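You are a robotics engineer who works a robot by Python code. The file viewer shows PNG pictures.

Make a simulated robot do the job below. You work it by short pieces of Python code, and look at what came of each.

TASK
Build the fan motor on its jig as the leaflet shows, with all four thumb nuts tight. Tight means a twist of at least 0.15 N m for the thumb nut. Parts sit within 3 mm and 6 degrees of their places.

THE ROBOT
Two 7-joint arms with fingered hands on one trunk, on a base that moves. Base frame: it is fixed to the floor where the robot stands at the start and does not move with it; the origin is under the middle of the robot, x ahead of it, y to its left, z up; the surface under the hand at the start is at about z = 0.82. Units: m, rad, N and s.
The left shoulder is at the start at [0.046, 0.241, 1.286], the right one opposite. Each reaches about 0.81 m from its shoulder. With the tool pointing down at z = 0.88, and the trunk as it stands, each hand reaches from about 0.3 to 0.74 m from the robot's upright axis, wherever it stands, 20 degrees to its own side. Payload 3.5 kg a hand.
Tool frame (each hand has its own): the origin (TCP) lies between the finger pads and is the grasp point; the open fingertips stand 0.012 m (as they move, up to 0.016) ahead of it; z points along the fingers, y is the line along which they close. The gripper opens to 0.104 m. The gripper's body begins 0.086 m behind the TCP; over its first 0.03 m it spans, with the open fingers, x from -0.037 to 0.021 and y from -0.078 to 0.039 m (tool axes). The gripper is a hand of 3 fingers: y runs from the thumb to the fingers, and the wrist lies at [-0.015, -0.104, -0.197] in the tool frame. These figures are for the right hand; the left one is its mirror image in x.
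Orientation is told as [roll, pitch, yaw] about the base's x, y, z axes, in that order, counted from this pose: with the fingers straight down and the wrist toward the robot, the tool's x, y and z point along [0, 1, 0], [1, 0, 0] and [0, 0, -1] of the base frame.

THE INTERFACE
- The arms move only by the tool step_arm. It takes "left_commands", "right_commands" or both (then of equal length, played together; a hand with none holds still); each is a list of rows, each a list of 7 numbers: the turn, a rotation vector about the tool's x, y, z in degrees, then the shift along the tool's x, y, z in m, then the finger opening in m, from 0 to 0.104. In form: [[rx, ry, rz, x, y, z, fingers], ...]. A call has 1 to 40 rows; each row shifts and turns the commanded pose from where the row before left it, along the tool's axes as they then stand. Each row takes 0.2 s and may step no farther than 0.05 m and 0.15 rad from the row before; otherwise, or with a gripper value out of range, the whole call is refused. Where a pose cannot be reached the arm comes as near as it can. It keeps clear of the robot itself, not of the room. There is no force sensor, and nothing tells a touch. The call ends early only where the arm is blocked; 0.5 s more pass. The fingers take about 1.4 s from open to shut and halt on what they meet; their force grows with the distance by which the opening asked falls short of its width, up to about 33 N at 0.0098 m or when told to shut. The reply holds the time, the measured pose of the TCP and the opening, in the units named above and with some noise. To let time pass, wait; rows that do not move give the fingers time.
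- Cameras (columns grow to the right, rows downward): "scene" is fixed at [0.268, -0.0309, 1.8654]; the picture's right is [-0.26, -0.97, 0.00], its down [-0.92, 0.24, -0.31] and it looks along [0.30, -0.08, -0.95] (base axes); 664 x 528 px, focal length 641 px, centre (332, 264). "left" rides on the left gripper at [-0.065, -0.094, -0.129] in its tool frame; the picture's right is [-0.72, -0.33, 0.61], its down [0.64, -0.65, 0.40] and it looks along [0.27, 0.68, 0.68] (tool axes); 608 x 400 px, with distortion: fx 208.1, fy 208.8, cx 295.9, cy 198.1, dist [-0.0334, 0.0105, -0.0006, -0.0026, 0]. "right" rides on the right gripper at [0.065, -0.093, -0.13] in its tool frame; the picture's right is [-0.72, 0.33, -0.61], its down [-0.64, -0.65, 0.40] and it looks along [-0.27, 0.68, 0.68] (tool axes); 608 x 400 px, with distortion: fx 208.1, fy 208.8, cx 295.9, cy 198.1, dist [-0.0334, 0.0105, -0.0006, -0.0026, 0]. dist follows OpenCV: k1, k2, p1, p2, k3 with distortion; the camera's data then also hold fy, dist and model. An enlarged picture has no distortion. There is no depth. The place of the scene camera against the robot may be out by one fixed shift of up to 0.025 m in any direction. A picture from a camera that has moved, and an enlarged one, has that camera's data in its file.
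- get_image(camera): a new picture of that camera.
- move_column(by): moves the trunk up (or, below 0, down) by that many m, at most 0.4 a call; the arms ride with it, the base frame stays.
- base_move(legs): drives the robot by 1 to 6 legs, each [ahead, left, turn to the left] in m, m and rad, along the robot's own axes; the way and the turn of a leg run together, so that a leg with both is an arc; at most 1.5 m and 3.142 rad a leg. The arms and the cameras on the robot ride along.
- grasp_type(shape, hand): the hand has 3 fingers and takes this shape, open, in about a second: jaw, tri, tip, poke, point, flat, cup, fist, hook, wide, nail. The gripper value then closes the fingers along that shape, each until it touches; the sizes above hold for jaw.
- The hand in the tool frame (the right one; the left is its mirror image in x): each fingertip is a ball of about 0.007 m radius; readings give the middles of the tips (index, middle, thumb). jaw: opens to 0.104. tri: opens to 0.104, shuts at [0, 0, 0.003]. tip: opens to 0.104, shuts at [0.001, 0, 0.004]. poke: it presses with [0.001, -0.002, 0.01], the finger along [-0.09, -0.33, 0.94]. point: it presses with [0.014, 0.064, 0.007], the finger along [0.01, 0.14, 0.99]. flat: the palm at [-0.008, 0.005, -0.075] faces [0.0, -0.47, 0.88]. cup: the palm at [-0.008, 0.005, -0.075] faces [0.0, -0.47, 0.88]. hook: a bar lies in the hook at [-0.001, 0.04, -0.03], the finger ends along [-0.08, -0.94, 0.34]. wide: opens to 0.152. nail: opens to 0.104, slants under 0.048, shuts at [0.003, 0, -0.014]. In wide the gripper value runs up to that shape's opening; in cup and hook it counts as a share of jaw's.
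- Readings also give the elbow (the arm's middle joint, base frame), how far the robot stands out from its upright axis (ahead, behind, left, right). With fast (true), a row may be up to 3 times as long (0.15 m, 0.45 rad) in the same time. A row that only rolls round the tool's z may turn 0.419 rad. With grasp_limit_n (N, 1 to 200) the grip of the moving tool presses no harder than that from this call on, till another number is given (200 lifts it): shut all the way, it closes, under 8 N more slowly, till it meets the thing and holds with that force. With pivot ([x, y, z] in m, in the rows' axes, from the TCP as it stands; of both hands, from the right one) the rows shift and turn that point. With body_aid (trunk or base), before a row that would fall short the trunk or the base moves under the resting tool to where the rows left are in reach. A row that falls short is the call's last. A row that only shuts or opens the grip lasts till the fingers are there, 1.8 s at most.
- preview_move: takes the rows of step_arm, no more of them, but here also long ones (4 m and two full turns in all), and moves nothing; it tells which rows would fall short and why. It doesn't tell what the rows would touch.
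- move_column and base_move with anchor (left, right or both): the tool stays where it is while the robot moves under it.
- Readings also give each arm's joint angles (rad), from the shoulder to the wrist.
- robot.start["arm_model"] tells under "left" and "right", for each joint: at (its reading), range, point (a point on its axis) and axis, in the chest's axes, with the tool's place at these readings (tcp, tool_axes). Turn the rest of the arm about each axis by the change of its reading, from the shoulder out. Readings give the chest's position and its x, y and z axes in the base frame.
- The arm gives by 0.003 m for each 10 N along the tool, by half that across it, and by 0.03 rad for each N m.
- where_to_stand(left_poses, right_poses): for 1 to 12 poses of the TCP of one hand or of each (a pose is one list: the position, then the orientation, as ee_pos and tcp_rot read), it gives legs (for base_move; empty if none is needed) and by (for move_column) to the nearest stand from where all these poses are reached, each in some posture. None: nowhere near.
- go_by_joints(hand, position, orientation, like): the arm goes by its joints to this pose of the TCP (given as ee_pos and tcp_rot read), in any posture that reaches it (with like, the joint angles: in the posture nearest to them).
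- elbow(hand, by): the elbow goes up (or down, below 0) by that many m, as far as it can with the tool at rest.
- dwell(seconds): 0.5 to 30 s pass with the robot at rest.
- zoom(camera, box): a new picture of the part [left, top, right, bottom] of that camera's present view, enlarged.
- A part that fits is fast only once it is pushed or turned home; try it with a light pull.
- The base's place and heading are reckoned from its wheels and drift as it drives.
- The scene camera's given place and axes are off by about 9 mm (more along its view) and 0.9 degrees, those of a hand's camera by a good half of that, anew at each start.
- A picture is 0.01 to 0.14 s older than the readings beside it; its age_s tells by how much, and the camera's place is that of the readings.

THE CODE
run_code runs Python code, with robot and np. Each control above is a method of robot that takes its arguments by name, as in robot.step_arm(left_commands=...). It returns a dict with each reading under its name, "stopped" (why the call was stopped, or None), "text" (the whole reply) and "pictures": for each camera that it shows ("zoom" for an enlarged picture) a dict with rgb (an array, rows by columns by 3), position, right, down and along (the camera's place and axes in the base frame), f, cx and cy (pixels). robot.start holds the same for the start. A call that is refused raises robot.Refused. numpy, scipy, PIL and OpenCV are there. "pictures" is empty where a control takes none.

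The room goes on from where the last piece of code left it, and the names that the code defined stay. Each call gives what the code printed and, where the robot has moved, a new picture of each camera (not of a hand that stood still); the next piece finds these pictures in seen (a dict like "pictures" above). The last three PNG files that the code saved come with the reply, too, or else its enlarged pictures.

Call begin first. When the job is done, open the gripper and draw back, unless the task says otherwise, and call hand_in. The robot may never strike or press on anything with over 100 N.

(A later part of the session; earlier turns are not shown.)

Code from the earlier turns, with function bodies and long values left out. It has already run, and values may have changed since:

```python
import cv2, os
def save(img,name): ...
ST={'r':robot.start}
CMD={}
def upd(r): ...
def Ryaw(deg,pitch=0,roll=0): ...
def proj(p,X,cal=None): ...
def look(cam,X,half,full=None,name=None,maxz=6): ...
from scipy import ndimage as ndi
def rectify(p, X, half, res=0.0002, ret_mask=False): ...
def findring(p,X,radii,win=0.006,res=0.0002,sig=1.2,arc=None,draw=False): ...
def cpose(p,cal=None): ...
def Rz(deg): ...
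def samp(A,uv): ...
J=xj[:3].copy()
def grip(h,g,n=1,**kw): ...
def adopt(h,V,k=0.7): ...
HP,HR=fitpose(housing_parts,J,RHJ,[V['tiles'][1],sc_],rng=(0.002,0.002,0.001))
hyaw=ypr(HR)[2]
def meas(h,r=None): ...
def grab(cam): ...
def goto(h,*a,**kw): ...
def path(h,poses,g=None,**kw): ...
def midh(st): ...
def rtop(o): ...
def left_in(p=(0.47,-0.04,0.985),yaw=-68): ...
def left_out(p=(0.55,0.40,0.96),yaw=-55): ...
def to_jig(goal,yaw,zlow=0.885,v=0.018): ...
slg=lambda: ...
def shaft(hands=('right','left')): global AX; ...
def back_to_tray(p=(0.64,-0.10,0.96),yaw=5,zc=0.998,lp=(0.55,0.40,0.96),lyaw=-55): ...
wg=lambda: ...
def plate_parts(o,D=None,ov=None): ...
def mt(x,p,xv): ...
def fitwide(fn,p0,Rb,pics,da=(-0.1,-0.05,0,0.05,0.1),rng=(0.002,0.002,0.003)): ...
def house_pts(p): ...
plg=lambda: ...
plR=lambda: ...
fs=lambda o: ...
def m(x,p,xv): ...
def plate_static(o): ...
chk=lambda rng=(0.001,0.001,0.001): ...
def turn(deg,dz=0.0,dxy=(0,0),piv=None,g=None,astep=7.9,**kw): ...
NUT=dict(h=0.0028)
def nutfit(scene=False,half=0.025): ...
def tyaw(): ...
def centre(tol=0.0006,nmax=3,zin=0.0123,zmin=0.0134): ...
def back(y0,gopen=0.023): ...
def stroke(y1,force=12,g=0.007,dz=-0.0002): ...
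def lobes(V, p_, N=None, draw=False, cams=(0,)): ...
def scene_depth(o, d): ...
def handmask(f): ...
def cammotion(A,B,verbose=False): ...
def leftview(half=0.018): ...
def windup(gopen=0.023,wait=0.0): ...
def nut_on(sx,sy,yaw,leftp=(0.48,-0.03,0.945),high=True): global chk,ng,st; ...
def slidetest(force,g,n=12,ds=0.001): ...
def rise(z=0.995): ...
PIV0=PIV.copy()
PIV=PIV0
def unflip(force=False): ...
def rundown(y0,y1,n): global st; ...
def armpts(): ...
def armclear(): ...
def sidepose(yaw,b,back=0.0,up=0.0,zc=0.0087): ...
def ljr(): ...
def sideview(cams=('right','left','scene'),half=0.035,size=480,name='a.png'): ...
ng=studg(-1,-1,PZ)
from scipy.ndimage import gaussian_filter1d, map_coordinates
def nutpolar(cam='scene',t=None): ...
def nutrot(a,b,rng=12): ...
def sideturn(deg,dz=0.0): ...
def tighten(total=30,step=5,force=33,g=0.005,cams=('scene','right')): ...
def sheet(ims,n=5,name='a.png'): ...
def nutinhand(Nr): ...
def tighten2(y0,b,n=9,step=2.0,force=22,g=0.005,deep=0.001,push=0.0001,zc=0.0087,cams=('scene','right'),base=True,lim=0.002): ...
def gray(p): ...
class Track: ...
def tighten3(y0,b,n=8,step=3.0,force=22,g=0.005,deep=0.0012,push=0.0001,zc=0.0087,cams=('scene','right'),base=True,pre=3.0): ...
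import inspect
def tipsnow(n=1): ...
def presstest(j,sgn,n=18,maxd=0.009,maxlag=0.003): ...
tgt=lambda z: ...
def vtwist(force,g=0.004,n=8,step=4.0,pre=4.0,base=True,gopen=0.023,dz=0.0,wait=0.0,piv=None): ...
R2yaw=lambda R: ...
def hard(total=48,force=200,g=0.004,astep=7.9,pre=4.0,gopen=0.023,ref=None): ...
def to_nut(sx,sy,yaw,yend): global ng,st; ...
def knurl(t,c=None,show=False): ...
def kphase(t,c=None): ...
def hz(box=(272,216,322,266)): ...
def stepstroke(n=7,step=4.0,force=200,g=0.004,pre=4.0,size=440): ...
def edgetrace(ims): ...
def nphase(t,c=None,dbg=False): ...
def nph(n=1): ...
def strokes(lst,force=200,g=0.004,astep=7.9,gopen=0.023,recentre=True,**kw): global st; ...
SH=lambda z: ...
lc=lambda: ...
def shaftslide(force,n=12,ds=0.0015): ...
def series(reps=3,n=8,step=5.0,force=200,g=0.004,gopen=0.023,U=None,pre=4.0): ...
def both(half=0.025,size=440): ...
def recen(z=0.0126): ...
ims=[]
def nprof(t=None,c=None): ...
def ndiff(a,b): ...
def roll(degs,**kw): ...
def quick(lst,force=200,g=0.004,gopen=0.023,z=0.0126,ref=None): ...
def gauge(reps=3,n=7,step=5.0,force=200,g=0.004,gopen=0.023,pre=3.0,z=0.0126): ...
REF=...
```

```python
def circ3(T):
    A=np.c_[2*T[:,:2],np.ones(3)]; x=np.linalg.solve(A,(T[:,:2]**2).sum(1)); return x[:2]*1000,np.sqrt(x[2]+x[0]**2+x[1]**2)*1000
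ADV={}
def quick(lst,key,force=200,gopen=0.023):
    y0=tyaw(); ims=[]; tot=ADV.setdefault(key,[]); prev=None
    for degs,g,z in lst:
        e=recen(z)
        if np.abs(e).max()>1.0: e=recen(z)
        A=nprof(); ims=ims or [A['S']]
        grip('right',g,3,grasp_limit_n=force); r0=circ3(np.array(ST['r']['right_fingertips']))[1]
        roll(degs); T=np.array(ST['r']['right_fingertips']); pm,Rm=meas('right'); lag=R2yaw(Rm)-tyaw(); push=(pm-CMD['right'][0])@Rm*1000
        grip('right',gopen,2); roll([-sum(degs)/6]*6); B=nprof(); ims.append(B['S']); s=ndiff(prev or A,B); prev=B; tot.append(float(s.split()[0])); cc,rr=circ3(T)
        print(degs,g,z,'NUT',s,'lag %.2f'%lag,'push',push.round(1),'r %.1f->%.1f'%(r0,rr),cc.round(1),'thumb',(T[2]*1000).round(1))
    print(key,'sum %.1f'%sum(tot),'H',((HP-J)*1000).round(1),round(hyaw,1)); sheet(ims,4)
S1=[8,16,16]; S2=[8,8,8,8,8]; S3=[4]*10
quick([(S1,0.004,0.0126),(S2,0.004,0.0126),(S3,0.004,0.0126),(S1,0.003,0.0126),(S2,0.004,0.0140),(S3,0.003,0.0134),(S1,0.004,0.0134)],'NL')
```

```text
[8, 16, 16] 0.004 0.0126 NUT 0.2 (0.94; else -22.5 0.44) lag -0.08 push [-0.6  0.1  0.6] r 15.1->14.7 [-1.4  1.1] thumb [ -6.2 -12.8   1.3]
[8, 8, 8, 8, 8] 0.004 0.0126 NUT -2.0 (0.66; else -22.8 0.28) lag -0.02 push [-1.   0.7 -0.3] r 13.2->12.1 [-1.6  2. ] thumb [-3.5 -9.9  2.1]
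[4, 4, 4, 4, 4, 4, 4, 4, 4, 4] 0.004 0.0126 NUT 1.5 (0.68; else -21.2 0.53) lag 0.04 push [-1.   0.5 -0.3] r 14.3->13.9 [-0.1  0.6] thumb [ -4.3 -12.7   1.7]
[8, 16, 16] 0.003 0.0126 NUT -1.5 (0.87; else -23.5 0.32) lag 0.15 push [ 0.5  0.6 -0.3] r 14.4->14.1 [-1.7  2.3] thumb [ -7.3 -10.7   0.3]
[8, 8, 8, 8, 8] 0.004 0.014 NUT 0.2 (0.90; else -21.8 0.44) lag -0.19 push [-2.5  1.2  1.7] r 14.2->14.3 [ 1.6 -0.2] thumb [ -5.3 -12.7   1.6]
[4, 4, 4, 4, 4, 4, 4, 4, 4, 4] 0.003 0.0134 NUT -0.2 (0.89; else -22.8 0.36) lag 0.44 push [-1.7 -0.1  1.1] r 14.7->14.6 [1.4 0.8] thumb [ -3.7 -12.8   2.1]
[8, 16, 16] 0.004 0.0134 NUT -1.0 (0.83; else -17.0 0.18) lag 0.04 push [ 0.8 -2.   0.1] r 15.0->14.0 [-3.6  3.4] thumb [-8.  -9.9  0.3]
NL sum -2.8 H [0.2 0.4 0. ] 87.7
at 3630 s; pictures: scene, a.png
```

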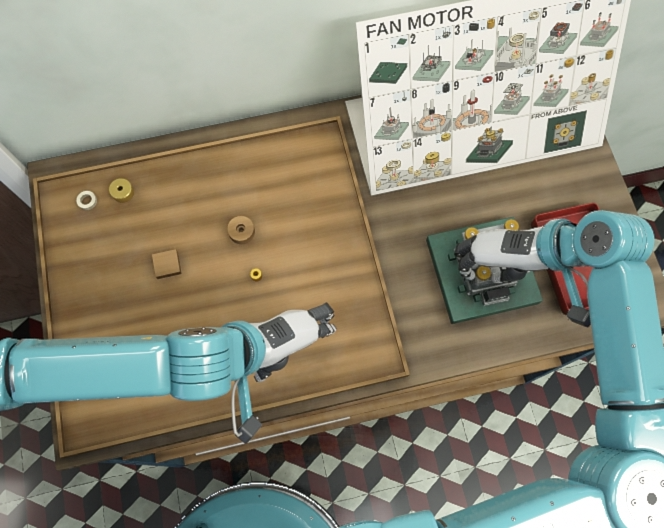

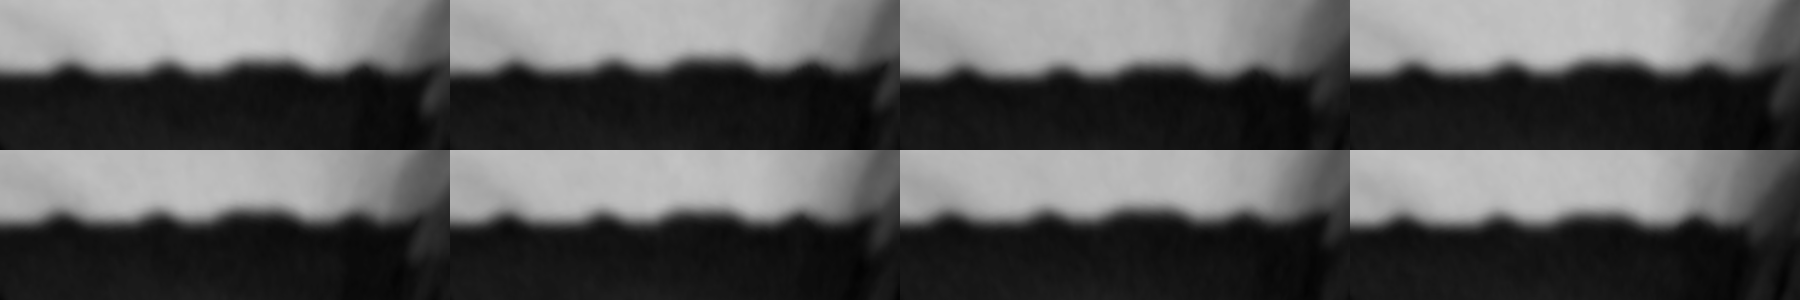

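```python
def setpiv(xo):
    global PIV
    new=PIV0+np.array([-xo,0,0]); p,R,_=CMD['right']; goto('right',p+R@(PIV-new),R,step=0.003,verbose=False); PIV=new
def quick(lst,key,force=200,gopen=0.025):
    y0=tyaw(); ims=[]; tot=ADV.setdefault(key,[]); prev=None; grip('right',gopen,1)
    for total,astep,g,z,xo in lst:
        setpiv(xo); e=recen(z)
        if np.abs(e).max()>1.0: e=recen(z)
        A=nprof(); ims=ims or [A['S']]
        grip('right',g,3,grasp_limit_n=force); T0=np.array(ST['r']['right_fingertips'])
        turn(-total,piv=PIV,astep=astep); T=np.array(ST['r']['right_fingertips']); pm,Rm=meas('right'); lag=R2yaw(Rm)-tyaw(); push=(pm-CMD['right'][0])@Rm*1000
        grip('right',gopen,2); turn(y0-tyaw(),piv=PIV); B=nprof(); ims.append(B['S']); s=ndiff(prev or A,B); prev=B; tot.append(float(s.split()[0]))
        print((total,astep,g,z,xo),'NUT',s,'lag %.2f'%lag,'push',push.round(1),(T0[:,:2]*1000).round(1).tolist(),(T[:,:2]*1000).round(1).tolist())
    setpiv(0); print(key,'sum %.1f'%sum(tot),'H',((HP-J)*1000).round(1),round(hyaw,1)); sheet(ims,4)
PIV0=np.array(PIV0).copy(); PIV=PIV0.copy()
quick([(20,7.9,0.004,0.0126,0.002),(24,7.9,0.004,0.0126,0.0035),(24,4,0.004,0.0126,0.0035)],'NL')
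```

```text
(20, 7.9, 0.004, 0.0126, 0.002) NUT -0.5 (0.82; else -20.5 0.44) lag 0.26 push [ 0.7 -0.6 -0.2] [[7.6, 7.6], [-9.0, 14.9], [0.6, -12.2]] [[8.8, 6.4], [-9.5, 15.9], [-2.8, -12.8]]
(24, 7.9, 0.004, 0.0126, 0.0035) NUT 5.0 (0.47; else -16.0 0.41) lag -0.09 push [ 1.9  0.9 -2.3] [[7.7, 6.4], [-10.8, 15.1], [1.3, -11.0]] [[9.2, 9.0], [-9.0, 9.0], [5.6, 0.2]]
(24, 4, 0.004, 0.0126, 0.0035) NUT 5.8 (0.53; else -3.2 0.41) lag 0.08 push [-0.7  1.  -0.4] [[7.5, -0.5], [-10.2, -2.0], [1.9, 15.1]] [[9.5, 9.3], [-9.7, 10.5], [-0.8, -11.8]]
NL sum 7.5 H [0.4 0.3 0. ] 88.0
at 3653 s; pictures: scene, right, a.png
```

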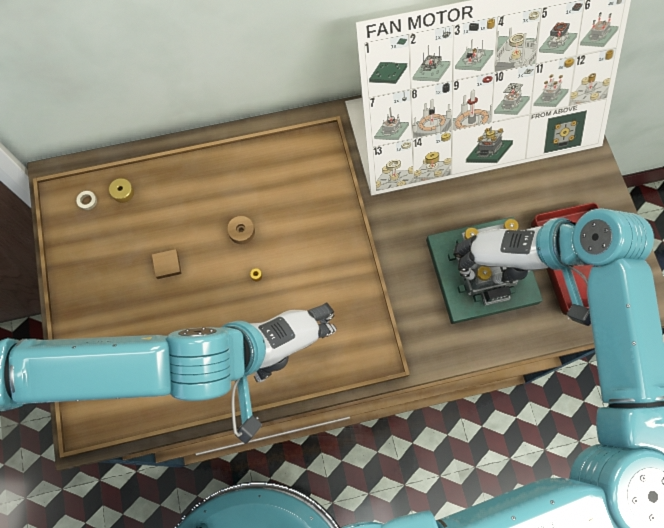

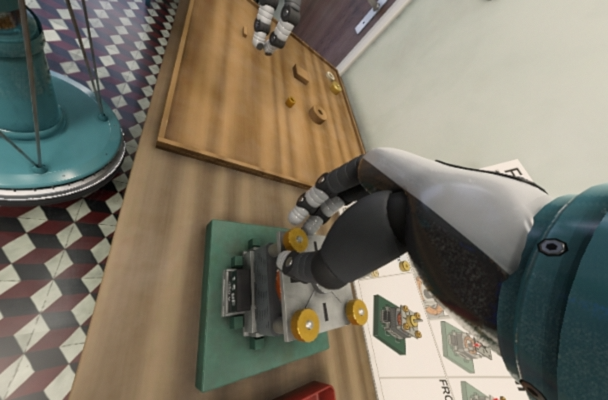

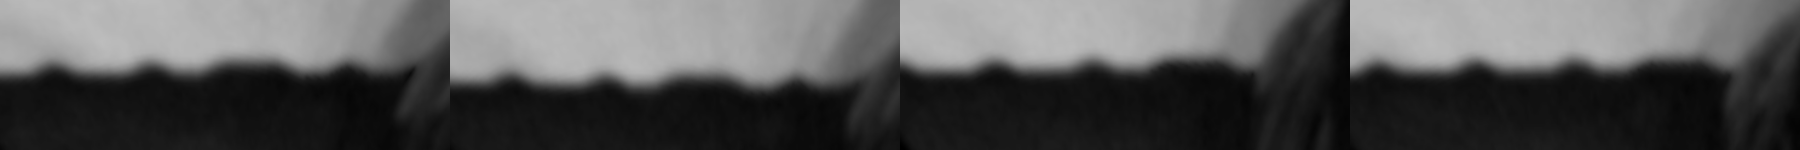

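```python
quick([(24,7.9,0.004,0.0126,0),(24,4,0.004,0.0126,0),(16,7.9,0.004,0.0126,0),(30,7.9,0.004,0.0126,0),(24,4,0.004,0.0126,-0.001),(24,7.9,0.004,0.0126,0.0007),(30,7.9,0.004,0.0122,0)],'NL',gopen=0.023)
```

```text
(24, 7.9, 0.004, 0.0126, 0) NUT 0.2 (0.87; else -18.0 0.37) lag 0.08 push [-1.5  1.8  1.6] [[9.4, 12.1], [-8.6, 11.9], [0.3, -12.9]] [[9.4, 12.1], [-8.6, 11.9], [-2.8, -12.9]]
(24, 4, 0.004, 0.0126, 0) NUT -2.0 (0.88; else -19.0 0.48) lag 0.02 push [-0.9  0.6  1.1] [[8.7, 10.9], [-9.2, 12.7], [0.1, -14.4]] [[8.6, 12.2], [-8.8, 12.8], [-3.6, -13.1]]
(16, 7.9, 0.004, 0.0126, 0) NUT 1.8 (0.55; else -19.5 0.41) lag 0.10 push [ 1.  -1.1  0.3] [[8.9, 11.5], [-9.2, 12.5], [1.6, -14.5]] [[8.9, 11.5], [-7.9, 14.5], [-2.8, -14.7]]
(30, 7.9, 0.004, 0.0126, 0) NUT -1.8 (0.80; else -21.0 0.50) lag -0.05 push [-1.2  0.5  0.3] [[8.6, 10.9], [-8.8, 13.0], [-0.4, -14.3]] [[9.1, 11.8], [-6.9, 12.2], [-4.9, -14.2]]
(24, 4, 0.004, 0.0126, -0.001) NUT 0.5 (0.93; else -19.0 0.55) lag -0.27 push [-4.4  1.3  0.6] [[10.1, 14.4], [-8.7, 8.8], [2.6, -11.6]] [[8.2, 15.2], [-10.7, 4.7], [-4.9, -9.8]]
(24, 7.9, 0.004, 0.0126, 0.0007) NUT -1.8 (0.74; else -21.5 0.56) lag -0.04 push [-1.2  0.5  0.7] [[9.4, 11.2], [-10.3, 12.8], [-0.1, -14.4]] [[10.1, 10.1], [-12.5, 11.4], [-4.1, -12.9]]
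(30, 7.9, 0.004, 0.0122, 0) NUT 2.0 (0.69; else -17.5 0.29) lag 0.23 push [-1.3  0.4 -0.6] [[8.9, 12.2], [-9.6, 13.6], [1.3, -12.6]] [[8.1, 10.8], [-12.0, 12.1], [-6.2, -11.1]]
NL sum 6.4 H [0.3 0.6 0. ] 88.0
at 3705 s; pictures: scene, right, a.png
```

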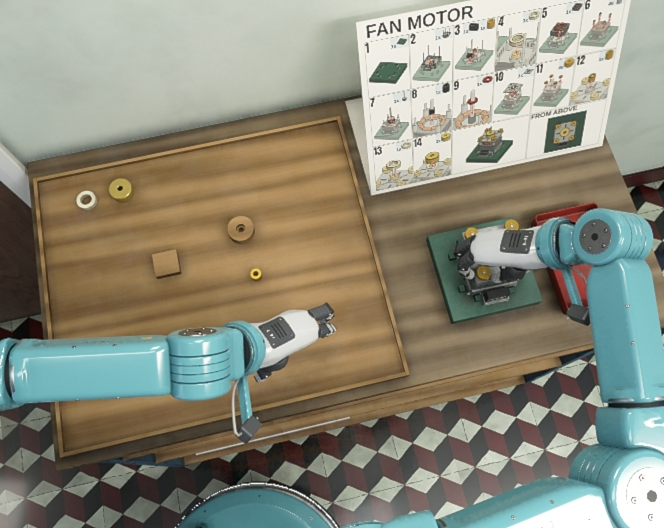

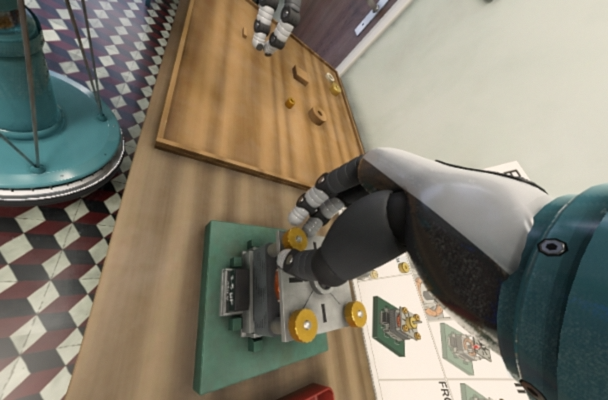

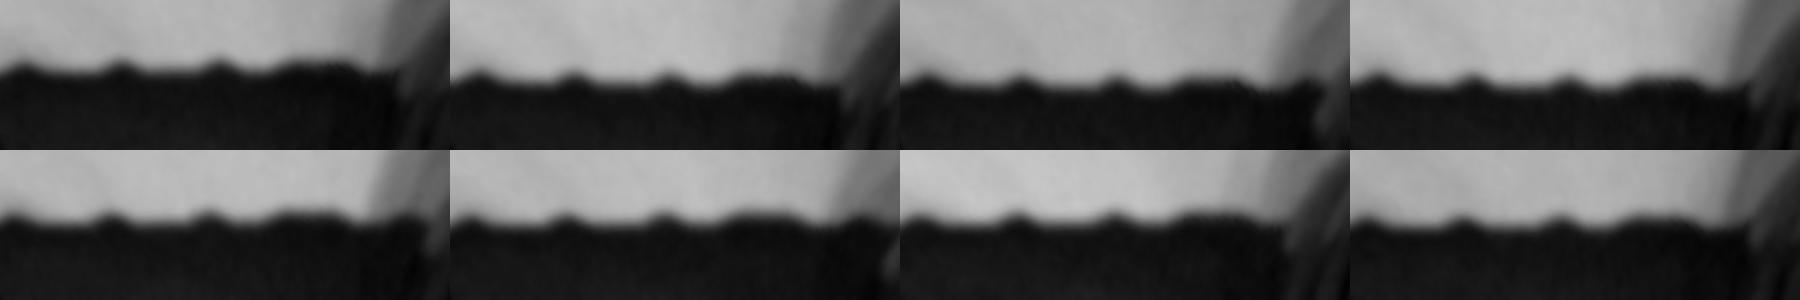

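```python
def relax(total=30,astep=7.9,force=200,g=0.004):
    y0=tyaw(); recen(); grip('right',g,3,grasp_limit_n=force); turn(-total,piv=PIV,astep=astep); A=grab('right'); t0=ST['r']['clock']; R=CMD['right'][1]; ims=[hz()]
    for s in (0,0.5,1,2,4,8):
        if s: upd(robot.dwell(seconds=s)); ims.append(hz())
        x=cammotion(A,grab('right')); print('t %.1f'%(ST['r']['clock']-t0),np.degrees(x[:3]).round(2),(x[3:]@R*1000).round(2),(np.array(ST['r']['right_fingertips'])*1000).round(1).tolist())
    grip('right',0.023,2); upd(robot.dwell(seconds=1)); x=cammotion(A,grab('right')); print('open',np.degrees(x[:3]).round(2),(x[3:]@R*1000).round(2)); turn(y0-tyaw(),piv=PIV)
    return [np.clip(cv2.resize(i,(440,440),interpolation=cv2.INTER_CUBIC).astype(float)*1.5,0,255).astype(np.uint8) for i in ims]
A_=nprof(); ims=relax(); print(ndiff(A_,nprof())); sheet(ims,3)
```

```text
t 0.0 [ 0. -0.  0.] [ 0.   -0.01  0.01] [[9.1, 11.3, 4.1], [-8.2, 11.7, 3.8], [-5.0, -13.3, 2.3]]
t 0.5 [0.02 0.06 0.24] [ 0.28 -0.16  0.05] [[10.2, 10.9, 3.1], [-9.4, 10.9, 3.8], [-5.0, -13.3, 2.3]]
t 1.5 [-0.    0.04  0.32] [-0.15 -0.27 -0.04] [[10.2, 10.9, 3.1], [-9.8, 10.3, 3.3], [-3.2, -12.6, 1.9]]
t 3.5 [-0.07  0.    0.29] [-1.13 -0.17 -0.11] [[9.7, 12.6, 4.3], [-8.9, 10.8, 3.1], [-0.1, -14.1, 3.1]]
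t 7.5 [ 0.16 -0.19  0.09] [ 2.59  4.4  -1.86] [[9.9, 7.5, 3.2], [-9.3, 8.4, 3.6], [10.9, 3.0, -1.4]]
t 15.5 [ 0.15 -0.21  0.08] [ 2.48  4.39 -2.08] [[9.9, 7.5, 3.2], [-9.3, 8.4, 3.6], [10.9, 3.0, -1.4]]
open [-0.19 -0.03  0.05] [ 0.95  1.77 -0.45]
-18.0 (0.54; else 0.2 0.50)
at 3728 s; pictures: scene, a.png
```

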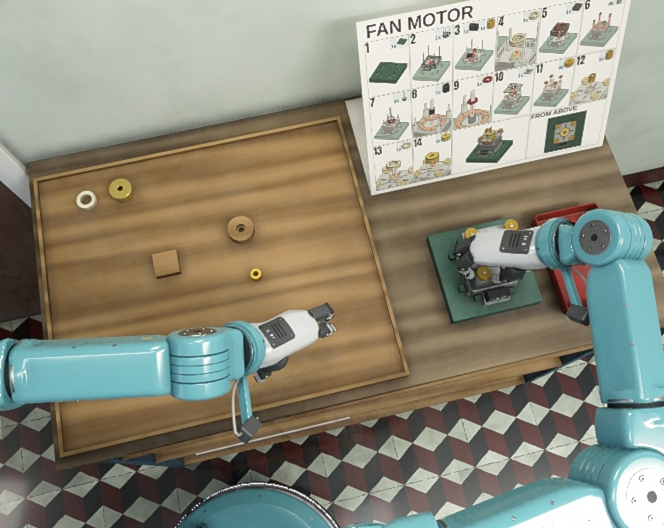

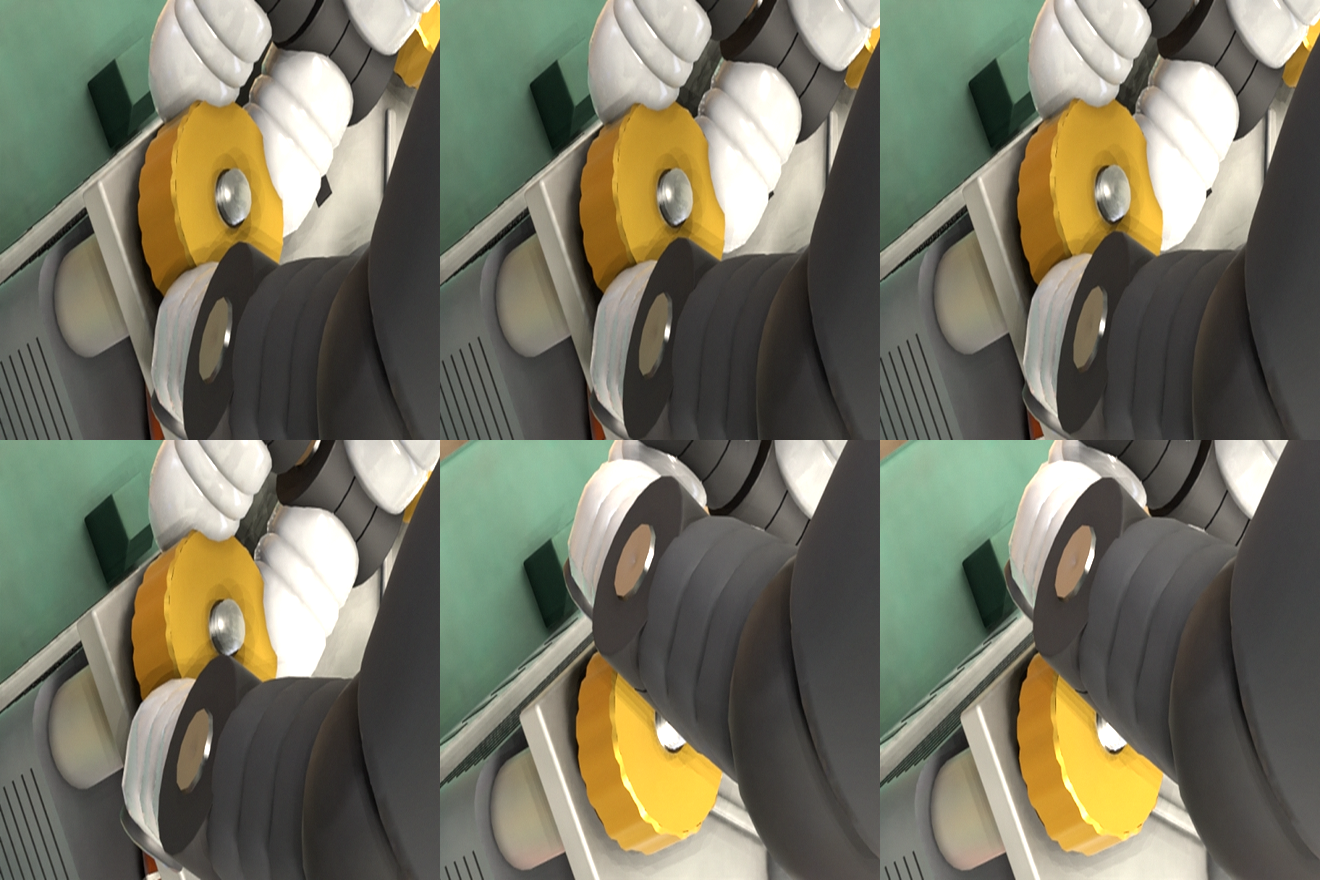

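```python
print(recen(),tyaw()); B_=nprof(); print(ndiff(A_,B_),'H',((HP-J)*1000).round(1),hyaw,NUT)
def wide(p):
    # angle of the wide flute, used as a marker
    e=gaussian_filter1d(p['e'],14); j=e[25:-25].argmin()+25; return round(p['th'][j],1),round(e[j]*1000,3)
print(wide(A_),wide(B_),wide(REF))
sheet([REF['S'],A_['S'],B_['S']],3)
```

```text
[-1.3384 -0.9247  0.0574] 55.39963023591797
-19.5 (0.58; else 2.2 0.55) H [0.3 0.2 0. ] 88.50469130956944 {'h': np.float64(0.00019162817082873929)}
(np.float64(-160.6), np.float64(-0.102)) (np.float64(-144.1), np.float64(-0.102)) (np.float64(-161.9), np.float64(-0.106))
at 3729 s; pictures: scene, a.png
```

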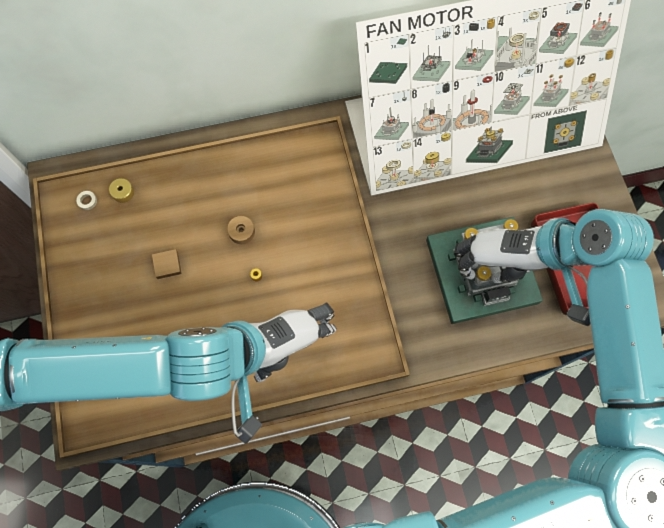

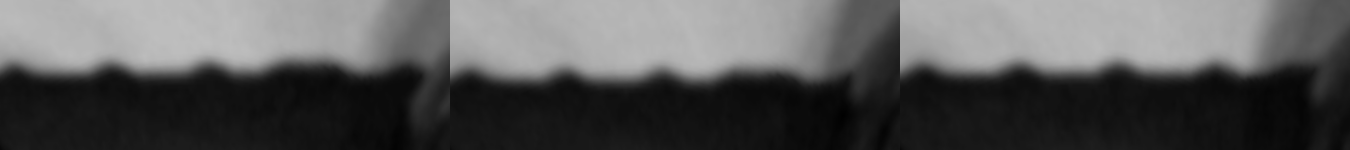

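```python
turn(-10,piv=PIV)
quick([(24,7.9,0.004,0.0126,0),(24,4,0.004,0.0126,0),(30,7.9,0.004,0.0126,0),(30,7.9,0.004,0.0126,0),(30,4,0.004,0.0126,0),(30,7.9,0.004,0.0126,0),(30,7.9,0.004,0.0126,0)],'NL',gopen=0.023)
```

```text
(24, 7.9, 0.004, 0.0126, 0) NUT -26.0 (0.59; else -7.5 0.52) lag -0.01 push [-0.1  0.1  0.4] [[10.2, 10.1], [-6.9, 14.1], [1.1, -14.2]] [[7.2, 6.8], [-9.7, 13.4], [-2.7, -10.8]]
(24, 4, 0.004, 0.0126, 0) NUT -19.8 (0.70; else 1.0 0.70) lag 0.05 push [-0.   0.1  0.9] [[8.4, 12.1], [-9.4, 13.7], [-0.6, -13.7]] [[8.3, 11.4], [-7.6, 15.5], [-4.6, -13.3]]
(30, 7.9, 0.004, 0.0126, 0) NUT -19.8 (0.70; else 2.2 0.58) lag 0.38 push [ 0.3 -0.5  0.8] [[8.9, 11.1], [-11.4, 13.4], [-0.6, -12.1]] [[9.4, 10.3], [-7.9, 15.3], [-6.0, -13.0]]
(30, 7.9, 0.004, 0.0126, 0) NUT -6.0 (0.87; else -25.0 0.49) lag 0.38 push [ 2.  -0.2 -0.3] [[8.6, 9.6], [-11.3, 12.8], [0.3, -13.6]] [[8.3, 7.6], [-7.9, 15.8], [-4.6, -13.7]]
(30, 4, 0.004, 0.0126, 0) NUT -18.0 (0.71; else 0.2 0.58) lag 0.09 push [1.1 0.6 0.5] [[8.8, 11.6], [-10.1, 11.5], [1.3, -13.0]] [[9.5, 10.1], [-7.3, 13.2], [-3.9, -13.2]]
(30, 7.9, 0.004, 0.0126, 0) NUT -1.2 (0.86; else -19.8 0.61) lag -0.02 push [ 3.2 -1.5  1.3] [[8.7, 9.9], [-7.7, 13.6], [2.0, -12.5]] [[9.7, 7.7], [-11.1, 15.3], [-5.5, -13.5]]
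(30, 7.9, 0.004, 0.0126, 0) NUT -2.5 (0.71; else -20.5 0.35) lag 0.09 push [-1.2 -0.3  1.9] [[8.9, 12.9], [-9.1, 11.4], [-0.9, -13.3]] [[7.6, 12.8], [-11.6, 11.4], [-4.0, -13.4]]
NL sum -86.9 H [ 0.9 -0.3  0. ] 88.8
at 3782 s; pictures: scene, right, a.png
```

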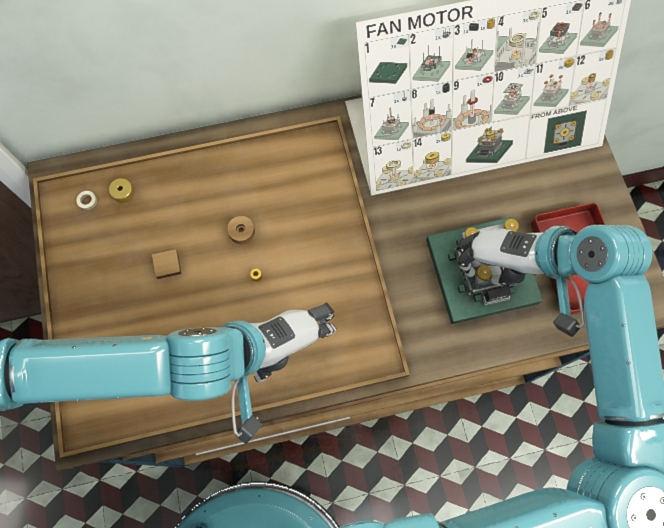

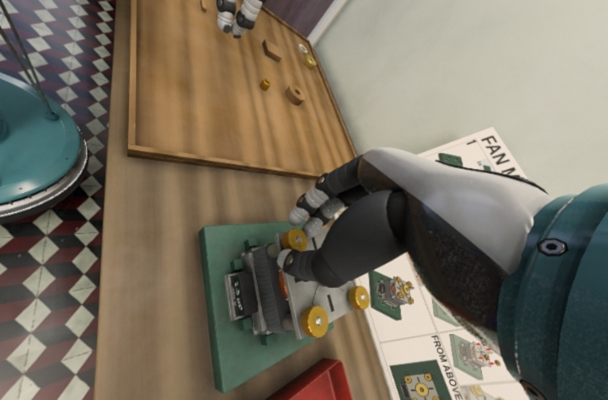

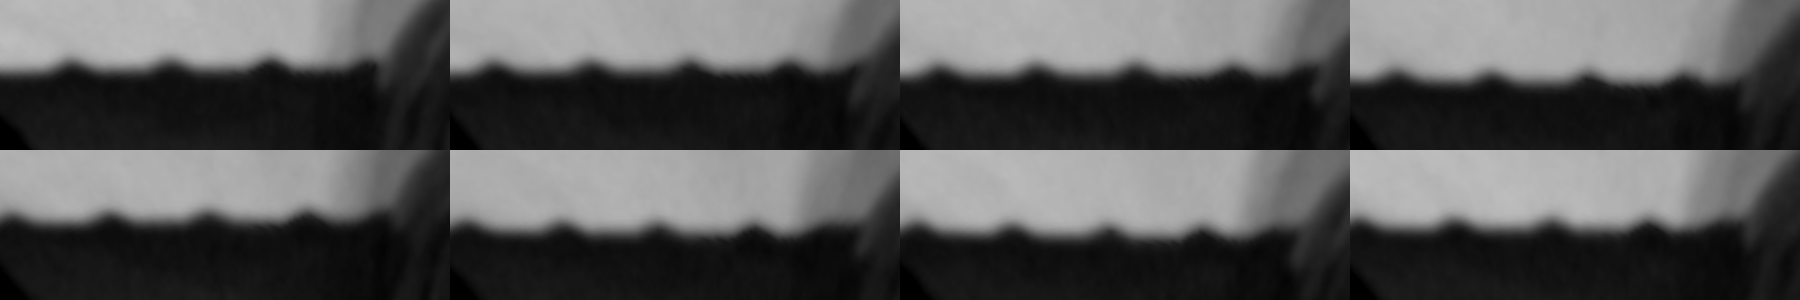

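```python
def wide(p):
    n=int((14+65)*4); e=p['e'][:n]; k=np.ones(57)/57; s=np.convolve(np.clip(e-np.percentile(e,70),-0.00025,0),k,'same'); j=s[20:-15].argmin()+20; w=np.clip(s[j]*0.8-s,0,None)*(np.abs(np.arange(n)-j)<25)
    return (w*p['th'][:n]).sum()/w.sum(),s[j]*1000
MARK={'NL':wide(REF)[0]+34}
def trial(key,total=30,astep=7.9,g=0.004,z=0.0126,d=(0,0,0),pre=0.0,pause=0,gopen=0.023,force=200,ims=None):
    y0=tyaw(); e=recen(z)
    if np.abs(e).max()>1.0: e=recen(z)
    if pre: turn(-pre,piv=PIV)
    grip('right',g,2,grasp_limit_n=force); T0=np.array(ST['r']['right_fingertips']); p,R,_=CMD['right']; c=p+R@PIV; n=int(np.ceil(total/astep)); poses=[]; d=np.array(d,float)*0.001
    for i in range(1,n+1):
        Q=Rz(-total*i/n); f=min(1,2*i/n); poses+=[(c+Q@(p-c)+Q@R@d*f,Q@R)]*(1+pause)
    path('right',poses); T=np.array(ST['r']['right_fingertips']); pm,Rm=meas('right'); push=(pm-CMD['right'][0])@Rm*1000
    q=CMD['right'][0]-CMD['right'][1]@d
    if np.any(d): path('right',[(q,CMD['right'][1])],g=gopen)
    grip('right',gopen,2); turn(y0-tyaw(),piv=PIV); B=nprof(); m,s=wide(B)
    if ims is not None: ims.append(B['S'])
    print((total,astep,g,z,(d*1000).tolist(),pause),'ANGLE %.1f (%.2f)'%(MARK[key]-m,s),'push',push.round(1),'r %.1f %.1f'%(circ3(T0)[1],circ3(T)[1]),(T[:,:2]*1000).round(1).tolist(),'H',((HP-J)[:2]*1000).round(1),round(hyaw,1))
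    return MARK[key]-m
print(path('right',[(CMD['right'][0],Ryaw(y)) for y in (50,55,60,65)],preview=True)[:100])
turn(63-tyaw(),piv=PIV); st=centre(zin=0.0115,zmin=0.0128,nmax=3); adopt('right',st[0],1.0); B=nprof(); print(wide(REF),wide(B),MARK['NL']-wide(B)[0]); ims=[B['S']]
trial('NL',pre=8,d=(0,0,4),ims=ims); trial('NL',pre=8,d=(-2,0,0),ims=ims); trial('NL',pre=8,d=(0,-2,0),ims=ims); trial('NL',pre=8,z=0.0145,d=(0,0,5),ims=ims); trial('NL',pre=8,d=(2,0,0),ims=ims); sheet(ims,3)
```

```text
every row is in reach
right fingertips at the last pose, as now bent (base frame): [[0.505, -0.295, 
  h 0.01 xy [ 0.4 -0.1] tilt [-0.1  0.1] hand err [0.  0.3 0.4] sc 2.07 H [ 0.8 -0.2] 88.8 t 3785.1
(np.float64(-161.99415929314057), np.float64(-0.19570120446126202)) (np.float64(-153.36141399862342), np.float64(-0.1936676665659009)) 25.36725470548285
(30, 7.9, 0.004, 0.0126, [0.0, 0.0, 4.0], 0) ANGLE 66.5 (-0.15) push [-5.3  4.4 -1.4] r 14.7 11.6 [[6.7, -2.2], [-10.6, -4.2], [0.8, 15.4]] H [ 0.8 -0.2] 88.7
(30, 7.9, 0.004, 0.0126, [-2.0, 0.0, 0.0], 0) ANGLE 49.8 (-0.11) push [ 0.2 -0.5 -0.1] r 14.2 14.8 [[9.8, 12.5], [-8.2, 13.7], [-1.7, -13.2]] H [-0.   0.4] 88.4
(30, 7.9, 0.004, 0.0126, [0.0, -2.0, 0.0], 0) ANGLE 48.2 (-0.11) push [-0.7  0.8  0.3] r 14.0 14.1 [[10.1, 10.9], [-9.1, 13.1], [-1.8, -12.2]] H [0.  0.7] 88.4
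(30, 7.9, 0.004, 0.0145, [0.0, 0.0, 5.0], 0) ANGLE 16.8 (-0.17) push [-0.4  0.3 -3.9] r 15.1 14.5 [[9.1, 11.2], [-8.9, 13.4], [-3.5, -13.2]] H [0.3 0.4] 88.4
(30, 7.9, 0.004, 0.0126, [2.0, 0.0, 0.0], 0) ANGLE 71.3 (-0.11) push [-0.5 -0.4  0.3] r 14.7 14.7 [[9.7, 10.2], [-8.0, 15.3], [-2.7, -12.9]] H [0.3 0.3] 88.4
at 3825 s; pictures: scene, right, a.png
```

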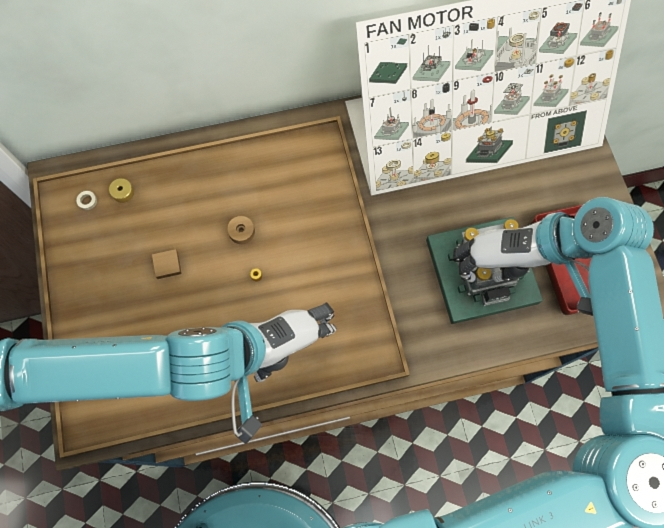

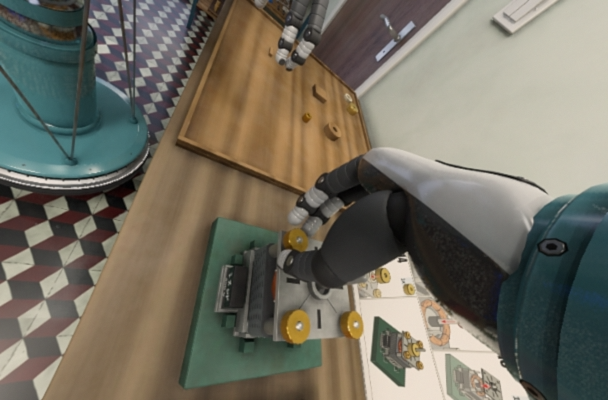

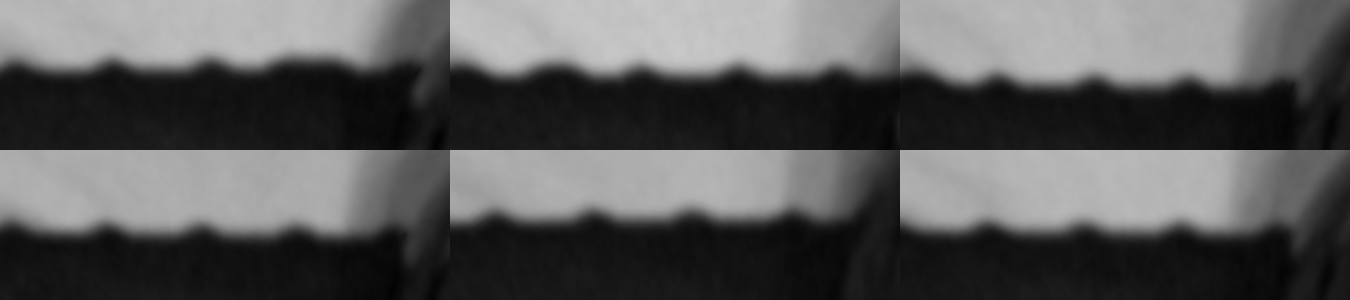

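```python
ims=[]
for i in range(6): trial('NL',pre=8,total=28,ims=ims)
sheet(ims,3)
```

```text
(28, 7.9, 0.004, 0.0126, [0.0, 0.0, 0.0], 0) ANGLE 42.5 (-0.12) push [-0.  -1.2 -1.1] r 14.7 14.5 [[10.5, 11.0], [-11.3, 12.0], [-4.0, -12.1]] H [0.4 0.2] 88.2
(28, 7.9, 0.004, 0.0126, [0.0, 0.0, 0.0], 0) ANGLE 48.6 (-0.11) push [-0.4 -0.2  1.5] r 13.9 14.4 [[9.0, 8.9], [-7.0, 13.7], [-4.2, -14.3]] H [0.4 0.5] 88.1
(28, 7.9, 0.004, 0.0126, [0.0, 0.0, 0.0], 0) ANGLE 49.5 (-0.11) push [ 0.5  1.4 -0.2] r 15.0 14.5 [[9.0, 10.2], [-9.4, 14.4], [-4.6, -12.9]] H [0.4 0.2] 88.1
(28, 7.9, 0.004, 0.0126, [0.0, 0.0, 0.0], 0) ANGLE 15.8 (-0.15) push [-0.3 -0.4  1.5] r 15.4 14.8 [[10.8, 8.4], [-5.4, 15.8], [-3.7, -13.3]] H [0.3 0.4] 87.9
(28, 7.9, 0.004, 0.0126, [0.0, 0.0, 0.0], 0) ANGLE 15.8 (-0.15) push [-0.2 -0.8 -0.1] r 14.7 14.6 [[9.2, 8.8], [-8.3, 15.3], [-4.8, -13.0]] H [0.3 0.2] 87.9
(28, 7.9, 0.004, 0.0126, [0.0, 0.0, 0.0], 0) ANGLE 17.0 (-0.18) push [ 0.9 -0.3 -0.3] r 15.0 14.7 [[8.9, 8.7], [-9.2, 15.2], [-4.7, -13.1]] H [0.3 0.1] 88.1
at 3872 s; pictures: scene, a.png
```

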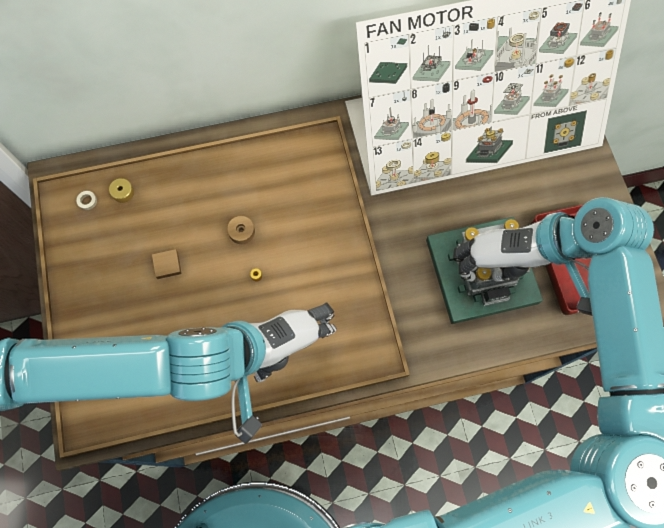

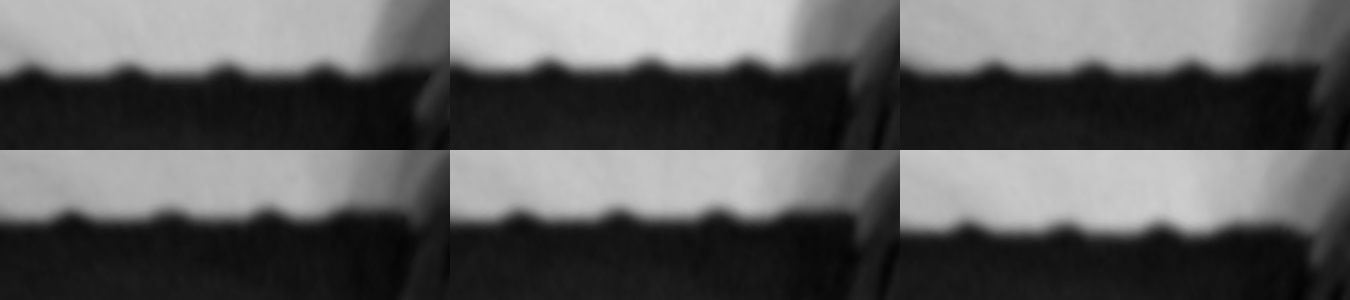

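```python
ims=[]
for F,tot,a in [(16,55,7.9),(20,55,7.9),(24,55,7.9),(16,55,4),(20,55,4),(24,50,4)]:
    print(F,end=' '); trial('NL',total=tot,astep=a,force=F,ims=ims)
sheet(ims,3)
```

```text
16 (55, 7.9, 0.004, 0.0126, [0.0, 0.0, 0.0], 0) ANGLE 22.3 (-0.19) push [-1.8 -0.3  0.4] r 15.0 15.0 [[8.6, 12.4], [-10.5, 11.7], [-3.3, -14.3]] H [0.4 0.1] 88.1
20 (55, 7.9, 0.004, 0.0126, [0.0, 0.0, 0.0], 0) ANGLE 35.8 (-0.18) push [ 1.1  3.  -0.8] r 15.0 18.2 [[7.4, 4.8], [-8.6, 10.6], [10.3, 0.5]] H [0.2 0.2] 87.7
24 (55, 7.9, 0.004, 0.0126, [0.0, 0.0, 0.0], 0) ANGLE 36.7 (-0.18) push [-3.2  0.8  0.4] r 14.3 14.4 [[8.6, 13.8], [-10.3, 9.6], [-5.7, -11.3]] H [-0.1  0. ] 87.4
16 (55, 4, 0.004, 0.0126, [0.0, 0.0, 0.0], 0) ANGLE 69.1 (-0.25) push [ 3.3  1.  -0.9] r 16.0 14.2 [[7.8, 7.3], [-9.7, 12.7], [7.8, -8.1]] H [-0.1  0.2] 87.8
20 (55, 4, 0.004, 0.0126, [0.0, 0.0, 0.0], 0) ANGLE 46.8 (-0.21) push [-3.2  0.4  1.1] r 15.5 14.7 [[8.8, 13.6], [-9.4, 10.8], [-3.2, -13.0]] H [-0.1 -0. ] 87.8
24 (50, 4, 0.004, 0.0126, [0.0, 0.0, 0.0], 0) ANGLE 17.1 (-0.19) push [ 0.6  1.5 -2.3] r 14.4 12.8 [[7.6, 7.0], [-6.8, 10.6], [10.7, -1.4]] H [0.1 0.2] 87.6
at 3923 s; pictures: scene, a.png
```

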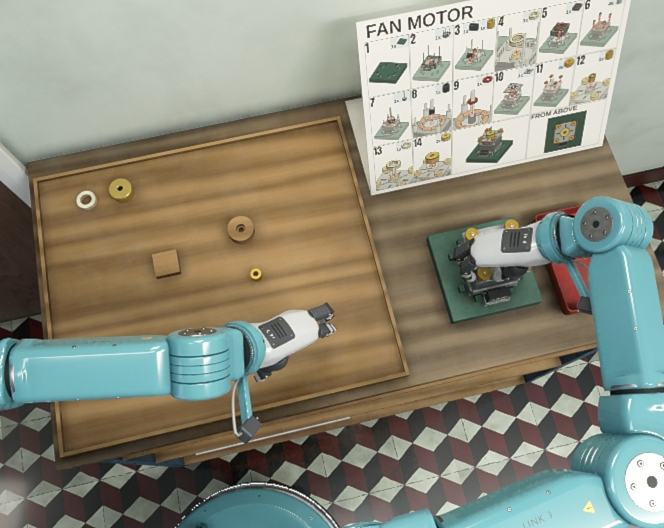

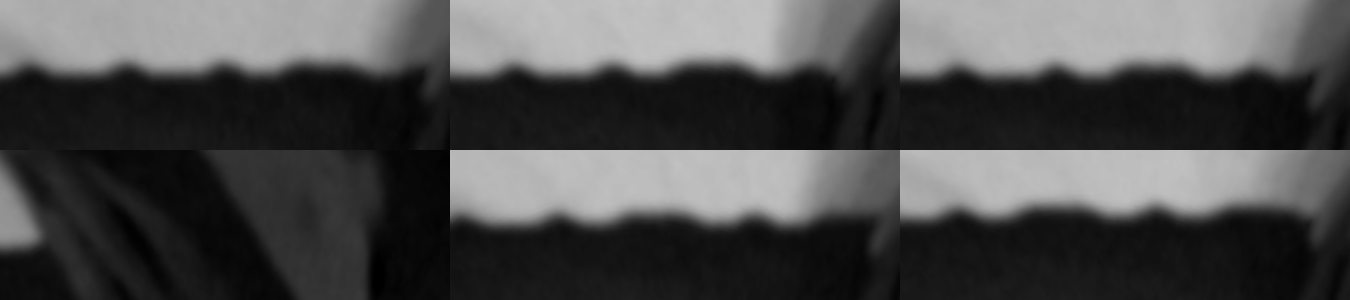

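```python
GR=np.arange(0,360,0.25)
def prof2(p):
    n=int((10+65)*4); th=p['th'][:n]-(hyaw-88.0); r=p['r'][:n]; x=(th-th.mean())/40; w=np.ones(n)
    for k in range(8): c=np.polyfit(x,r,2,w=w); e=r-np.polyval(c,x); w=np.where(e>-0.00003,1,0.12)/(1+(np.clip(np.abs(e)-0.0003,0,None)/0.0001)**2)
    ok=np.abs(e+0.0001)<0.0006; ok=ndi.binary_erosion(ok,iterations=6)
    i=np.round(th/0.25).astype(int)%len(GR); E=np.zeros(len(GR)); Wt=np.zeros(len(GR)); tap=np.minimum(1,np.minimum(np.arange(n),np.arange(n)[::-1])/30.)*ok*(ok.mean()>0.75)
    E[i]=np.clip(e,-0.0004,0.0001)*tap; Wt[i]=tap; return E,Wt
_s=inspect.getsource(nprof).replace("return dict(th=","return dict(r=r_,th="); exec(_s); NPSRC=_s
def opened(gopen=0.023):
    for k in range(3):
        T=np.array(ST['r']['right_fingertips'])
        if T[2,1]<-0.0165 and min(T[0,1],T[1,1])>0.015 and abs(T[2,0])<0.004: return
        print('  not open',(T*1000).round(1).tolist()); grip('right',0.032,3); grip('right',gopen,2)
    raise Exception('fingers stuck')
def scan(y0,n=3):
    y1=tyaw(); E=np.zeros(len(GR)); Wt=E.copy()
    for k in range(n):
        if k: turn((y0-y1)/(n-1),piv=PIV)
        e,w=prof2(nprof()); E+=e; Wt+=w
    return E/np.maximum(Wt,1e-6),np.minimum(Wt,1)
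def smatch(a,b,lo=-60,hi=100):
    ds=np.arange(lo*4,hi*4); sc=[]
    for d in ds:
        e=np.roll(b[0],-d); w=np.roll(b[1],-d)*a[1]
        if w.sum()<180: sc.append(-1); continue
        x=a[0]-(a[0]*w).sum()/w.sum(); y=e-(e*w).sum()/w.sum(); sc.append((x*y*w).sum()/np.sqrt((x*x*w).sum()*(y*y*w).sum()))
    sc=np.array(sc); j=sc.argmax(); k=np.where(np.abs(ds-ds[j])>32,sc,-1).argmax(); return -ds[j]/4,sc[j],-ds[k]/4,sc[k]
SCN={}
def splot(key,last=12):
    L=SCN[key][-last:]; im=np.full((70*len(L)+20,1440,3),255,np.uint8); c=int(np.angle((L[0][1]*np.exp(1j*np.radians(GR))).sum())*180/np.pi*4)
    for k,(e,w) in enumerate(L):
        i=(np.arange(-360,360)+c)%len(GR); m=w[i]>0.05; pts=np.c_[np.arange(720)*2,70*k+55+e[i]*1.3e5].astype(np.int32)[m]; cv2.polylines(im,[pts],False,(0,0,0),2)
    for x in range(0,1440,160): cv2.line(im,(x,0),(x,im.shape[0]),(255,120,120),1)
    save(im,'a.png')
def work(key,lst,z=0.0126,gopen=0.023,g=0.004):
    y0=tyaw()
    if key not in SCN: turn(-lst[0][1],piv=PIV); SCN[key]=[scan(y0)]
    for F,total,astep in lst:
        e=recen(z)
        if np.abs(e).max()>1.0: e=recen(z)
        grip('right',g,2,grasp_limit_n=F); turn(-total,piv=PIV,astep=astep); T=np.array(ST['r']['right_fingertips']); pm,Rm=meas('right'); push=(pm-CMD['right'][0])@Rm*1000
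        grip('right',gopen,2,grasp_limit_n=200); opened(gopen); S=scan(y0); m=smatch(SCN[key][-1],S); m0=smatch(SCN[key][0],S,-100,100); SCN[key].append(S)
        print((F,total,astep),'adv %.1f (%.2f; %.1f %.2f)'%m,'total %.1f (%.2f; %.1f %.2f)'%m0,'push',push.round(1),(T[:,:2]*1000).round(1).tolist(),'H',((HP-J)[:2]*1000).round(1),round(hyaw,1))
    splot(key)
work('NL',[(20,55,4),(20,55,7.9),(20,55,4),(18,55,4)])
```

```text
(20, 55, 4) adv -1.2 (0.99; 39.0 0.74) total -1.2 (0.99; 39.0 0.74) push [ 2.6  1.8 -3.1] [[7.7, 5.5], [-9.1, 12.1], [9.1, 0.1]] H [0.2 0.2] 87.2
(20, 55, 7.9) adv 2.0 (1.00; -38.2 0.74) total 0.5 (0.99; 40.8 0.76) push [-2.4  1.5 -0.5] [[10.7, 11.9], [-10.8, 8.8], [-6.2, -12.7]] H [0.4 0.3] 87.6
  not open [[8.8, 19.2, 4.0], [-8.2, 19.1, 4.2], [-10.3, -34.4, 3.0]]
(20, 55, 4) adv -2.2 (0.99; 38.0 0.77) total -1.5 (0.99; 38.8 0.77) push [ 0.9  1.7 -1.6] [[7.8, 6.0], [-8.3, 12.4], [8.8, -0.2]] H [0.1 0.4] 87.7
(18, 55, 4) adv 0.5 (0.99; -39.8 0.77) total -1.0 (0.98; 39.2 0.75) push [ 1.6  1.8 -0.4] [[7.6, 7.9], [-7.9, 13.9], [10.2, -0.3]] H [0.2 0.4] 88.8
at 3967 s; pictures: scene, a.png
```

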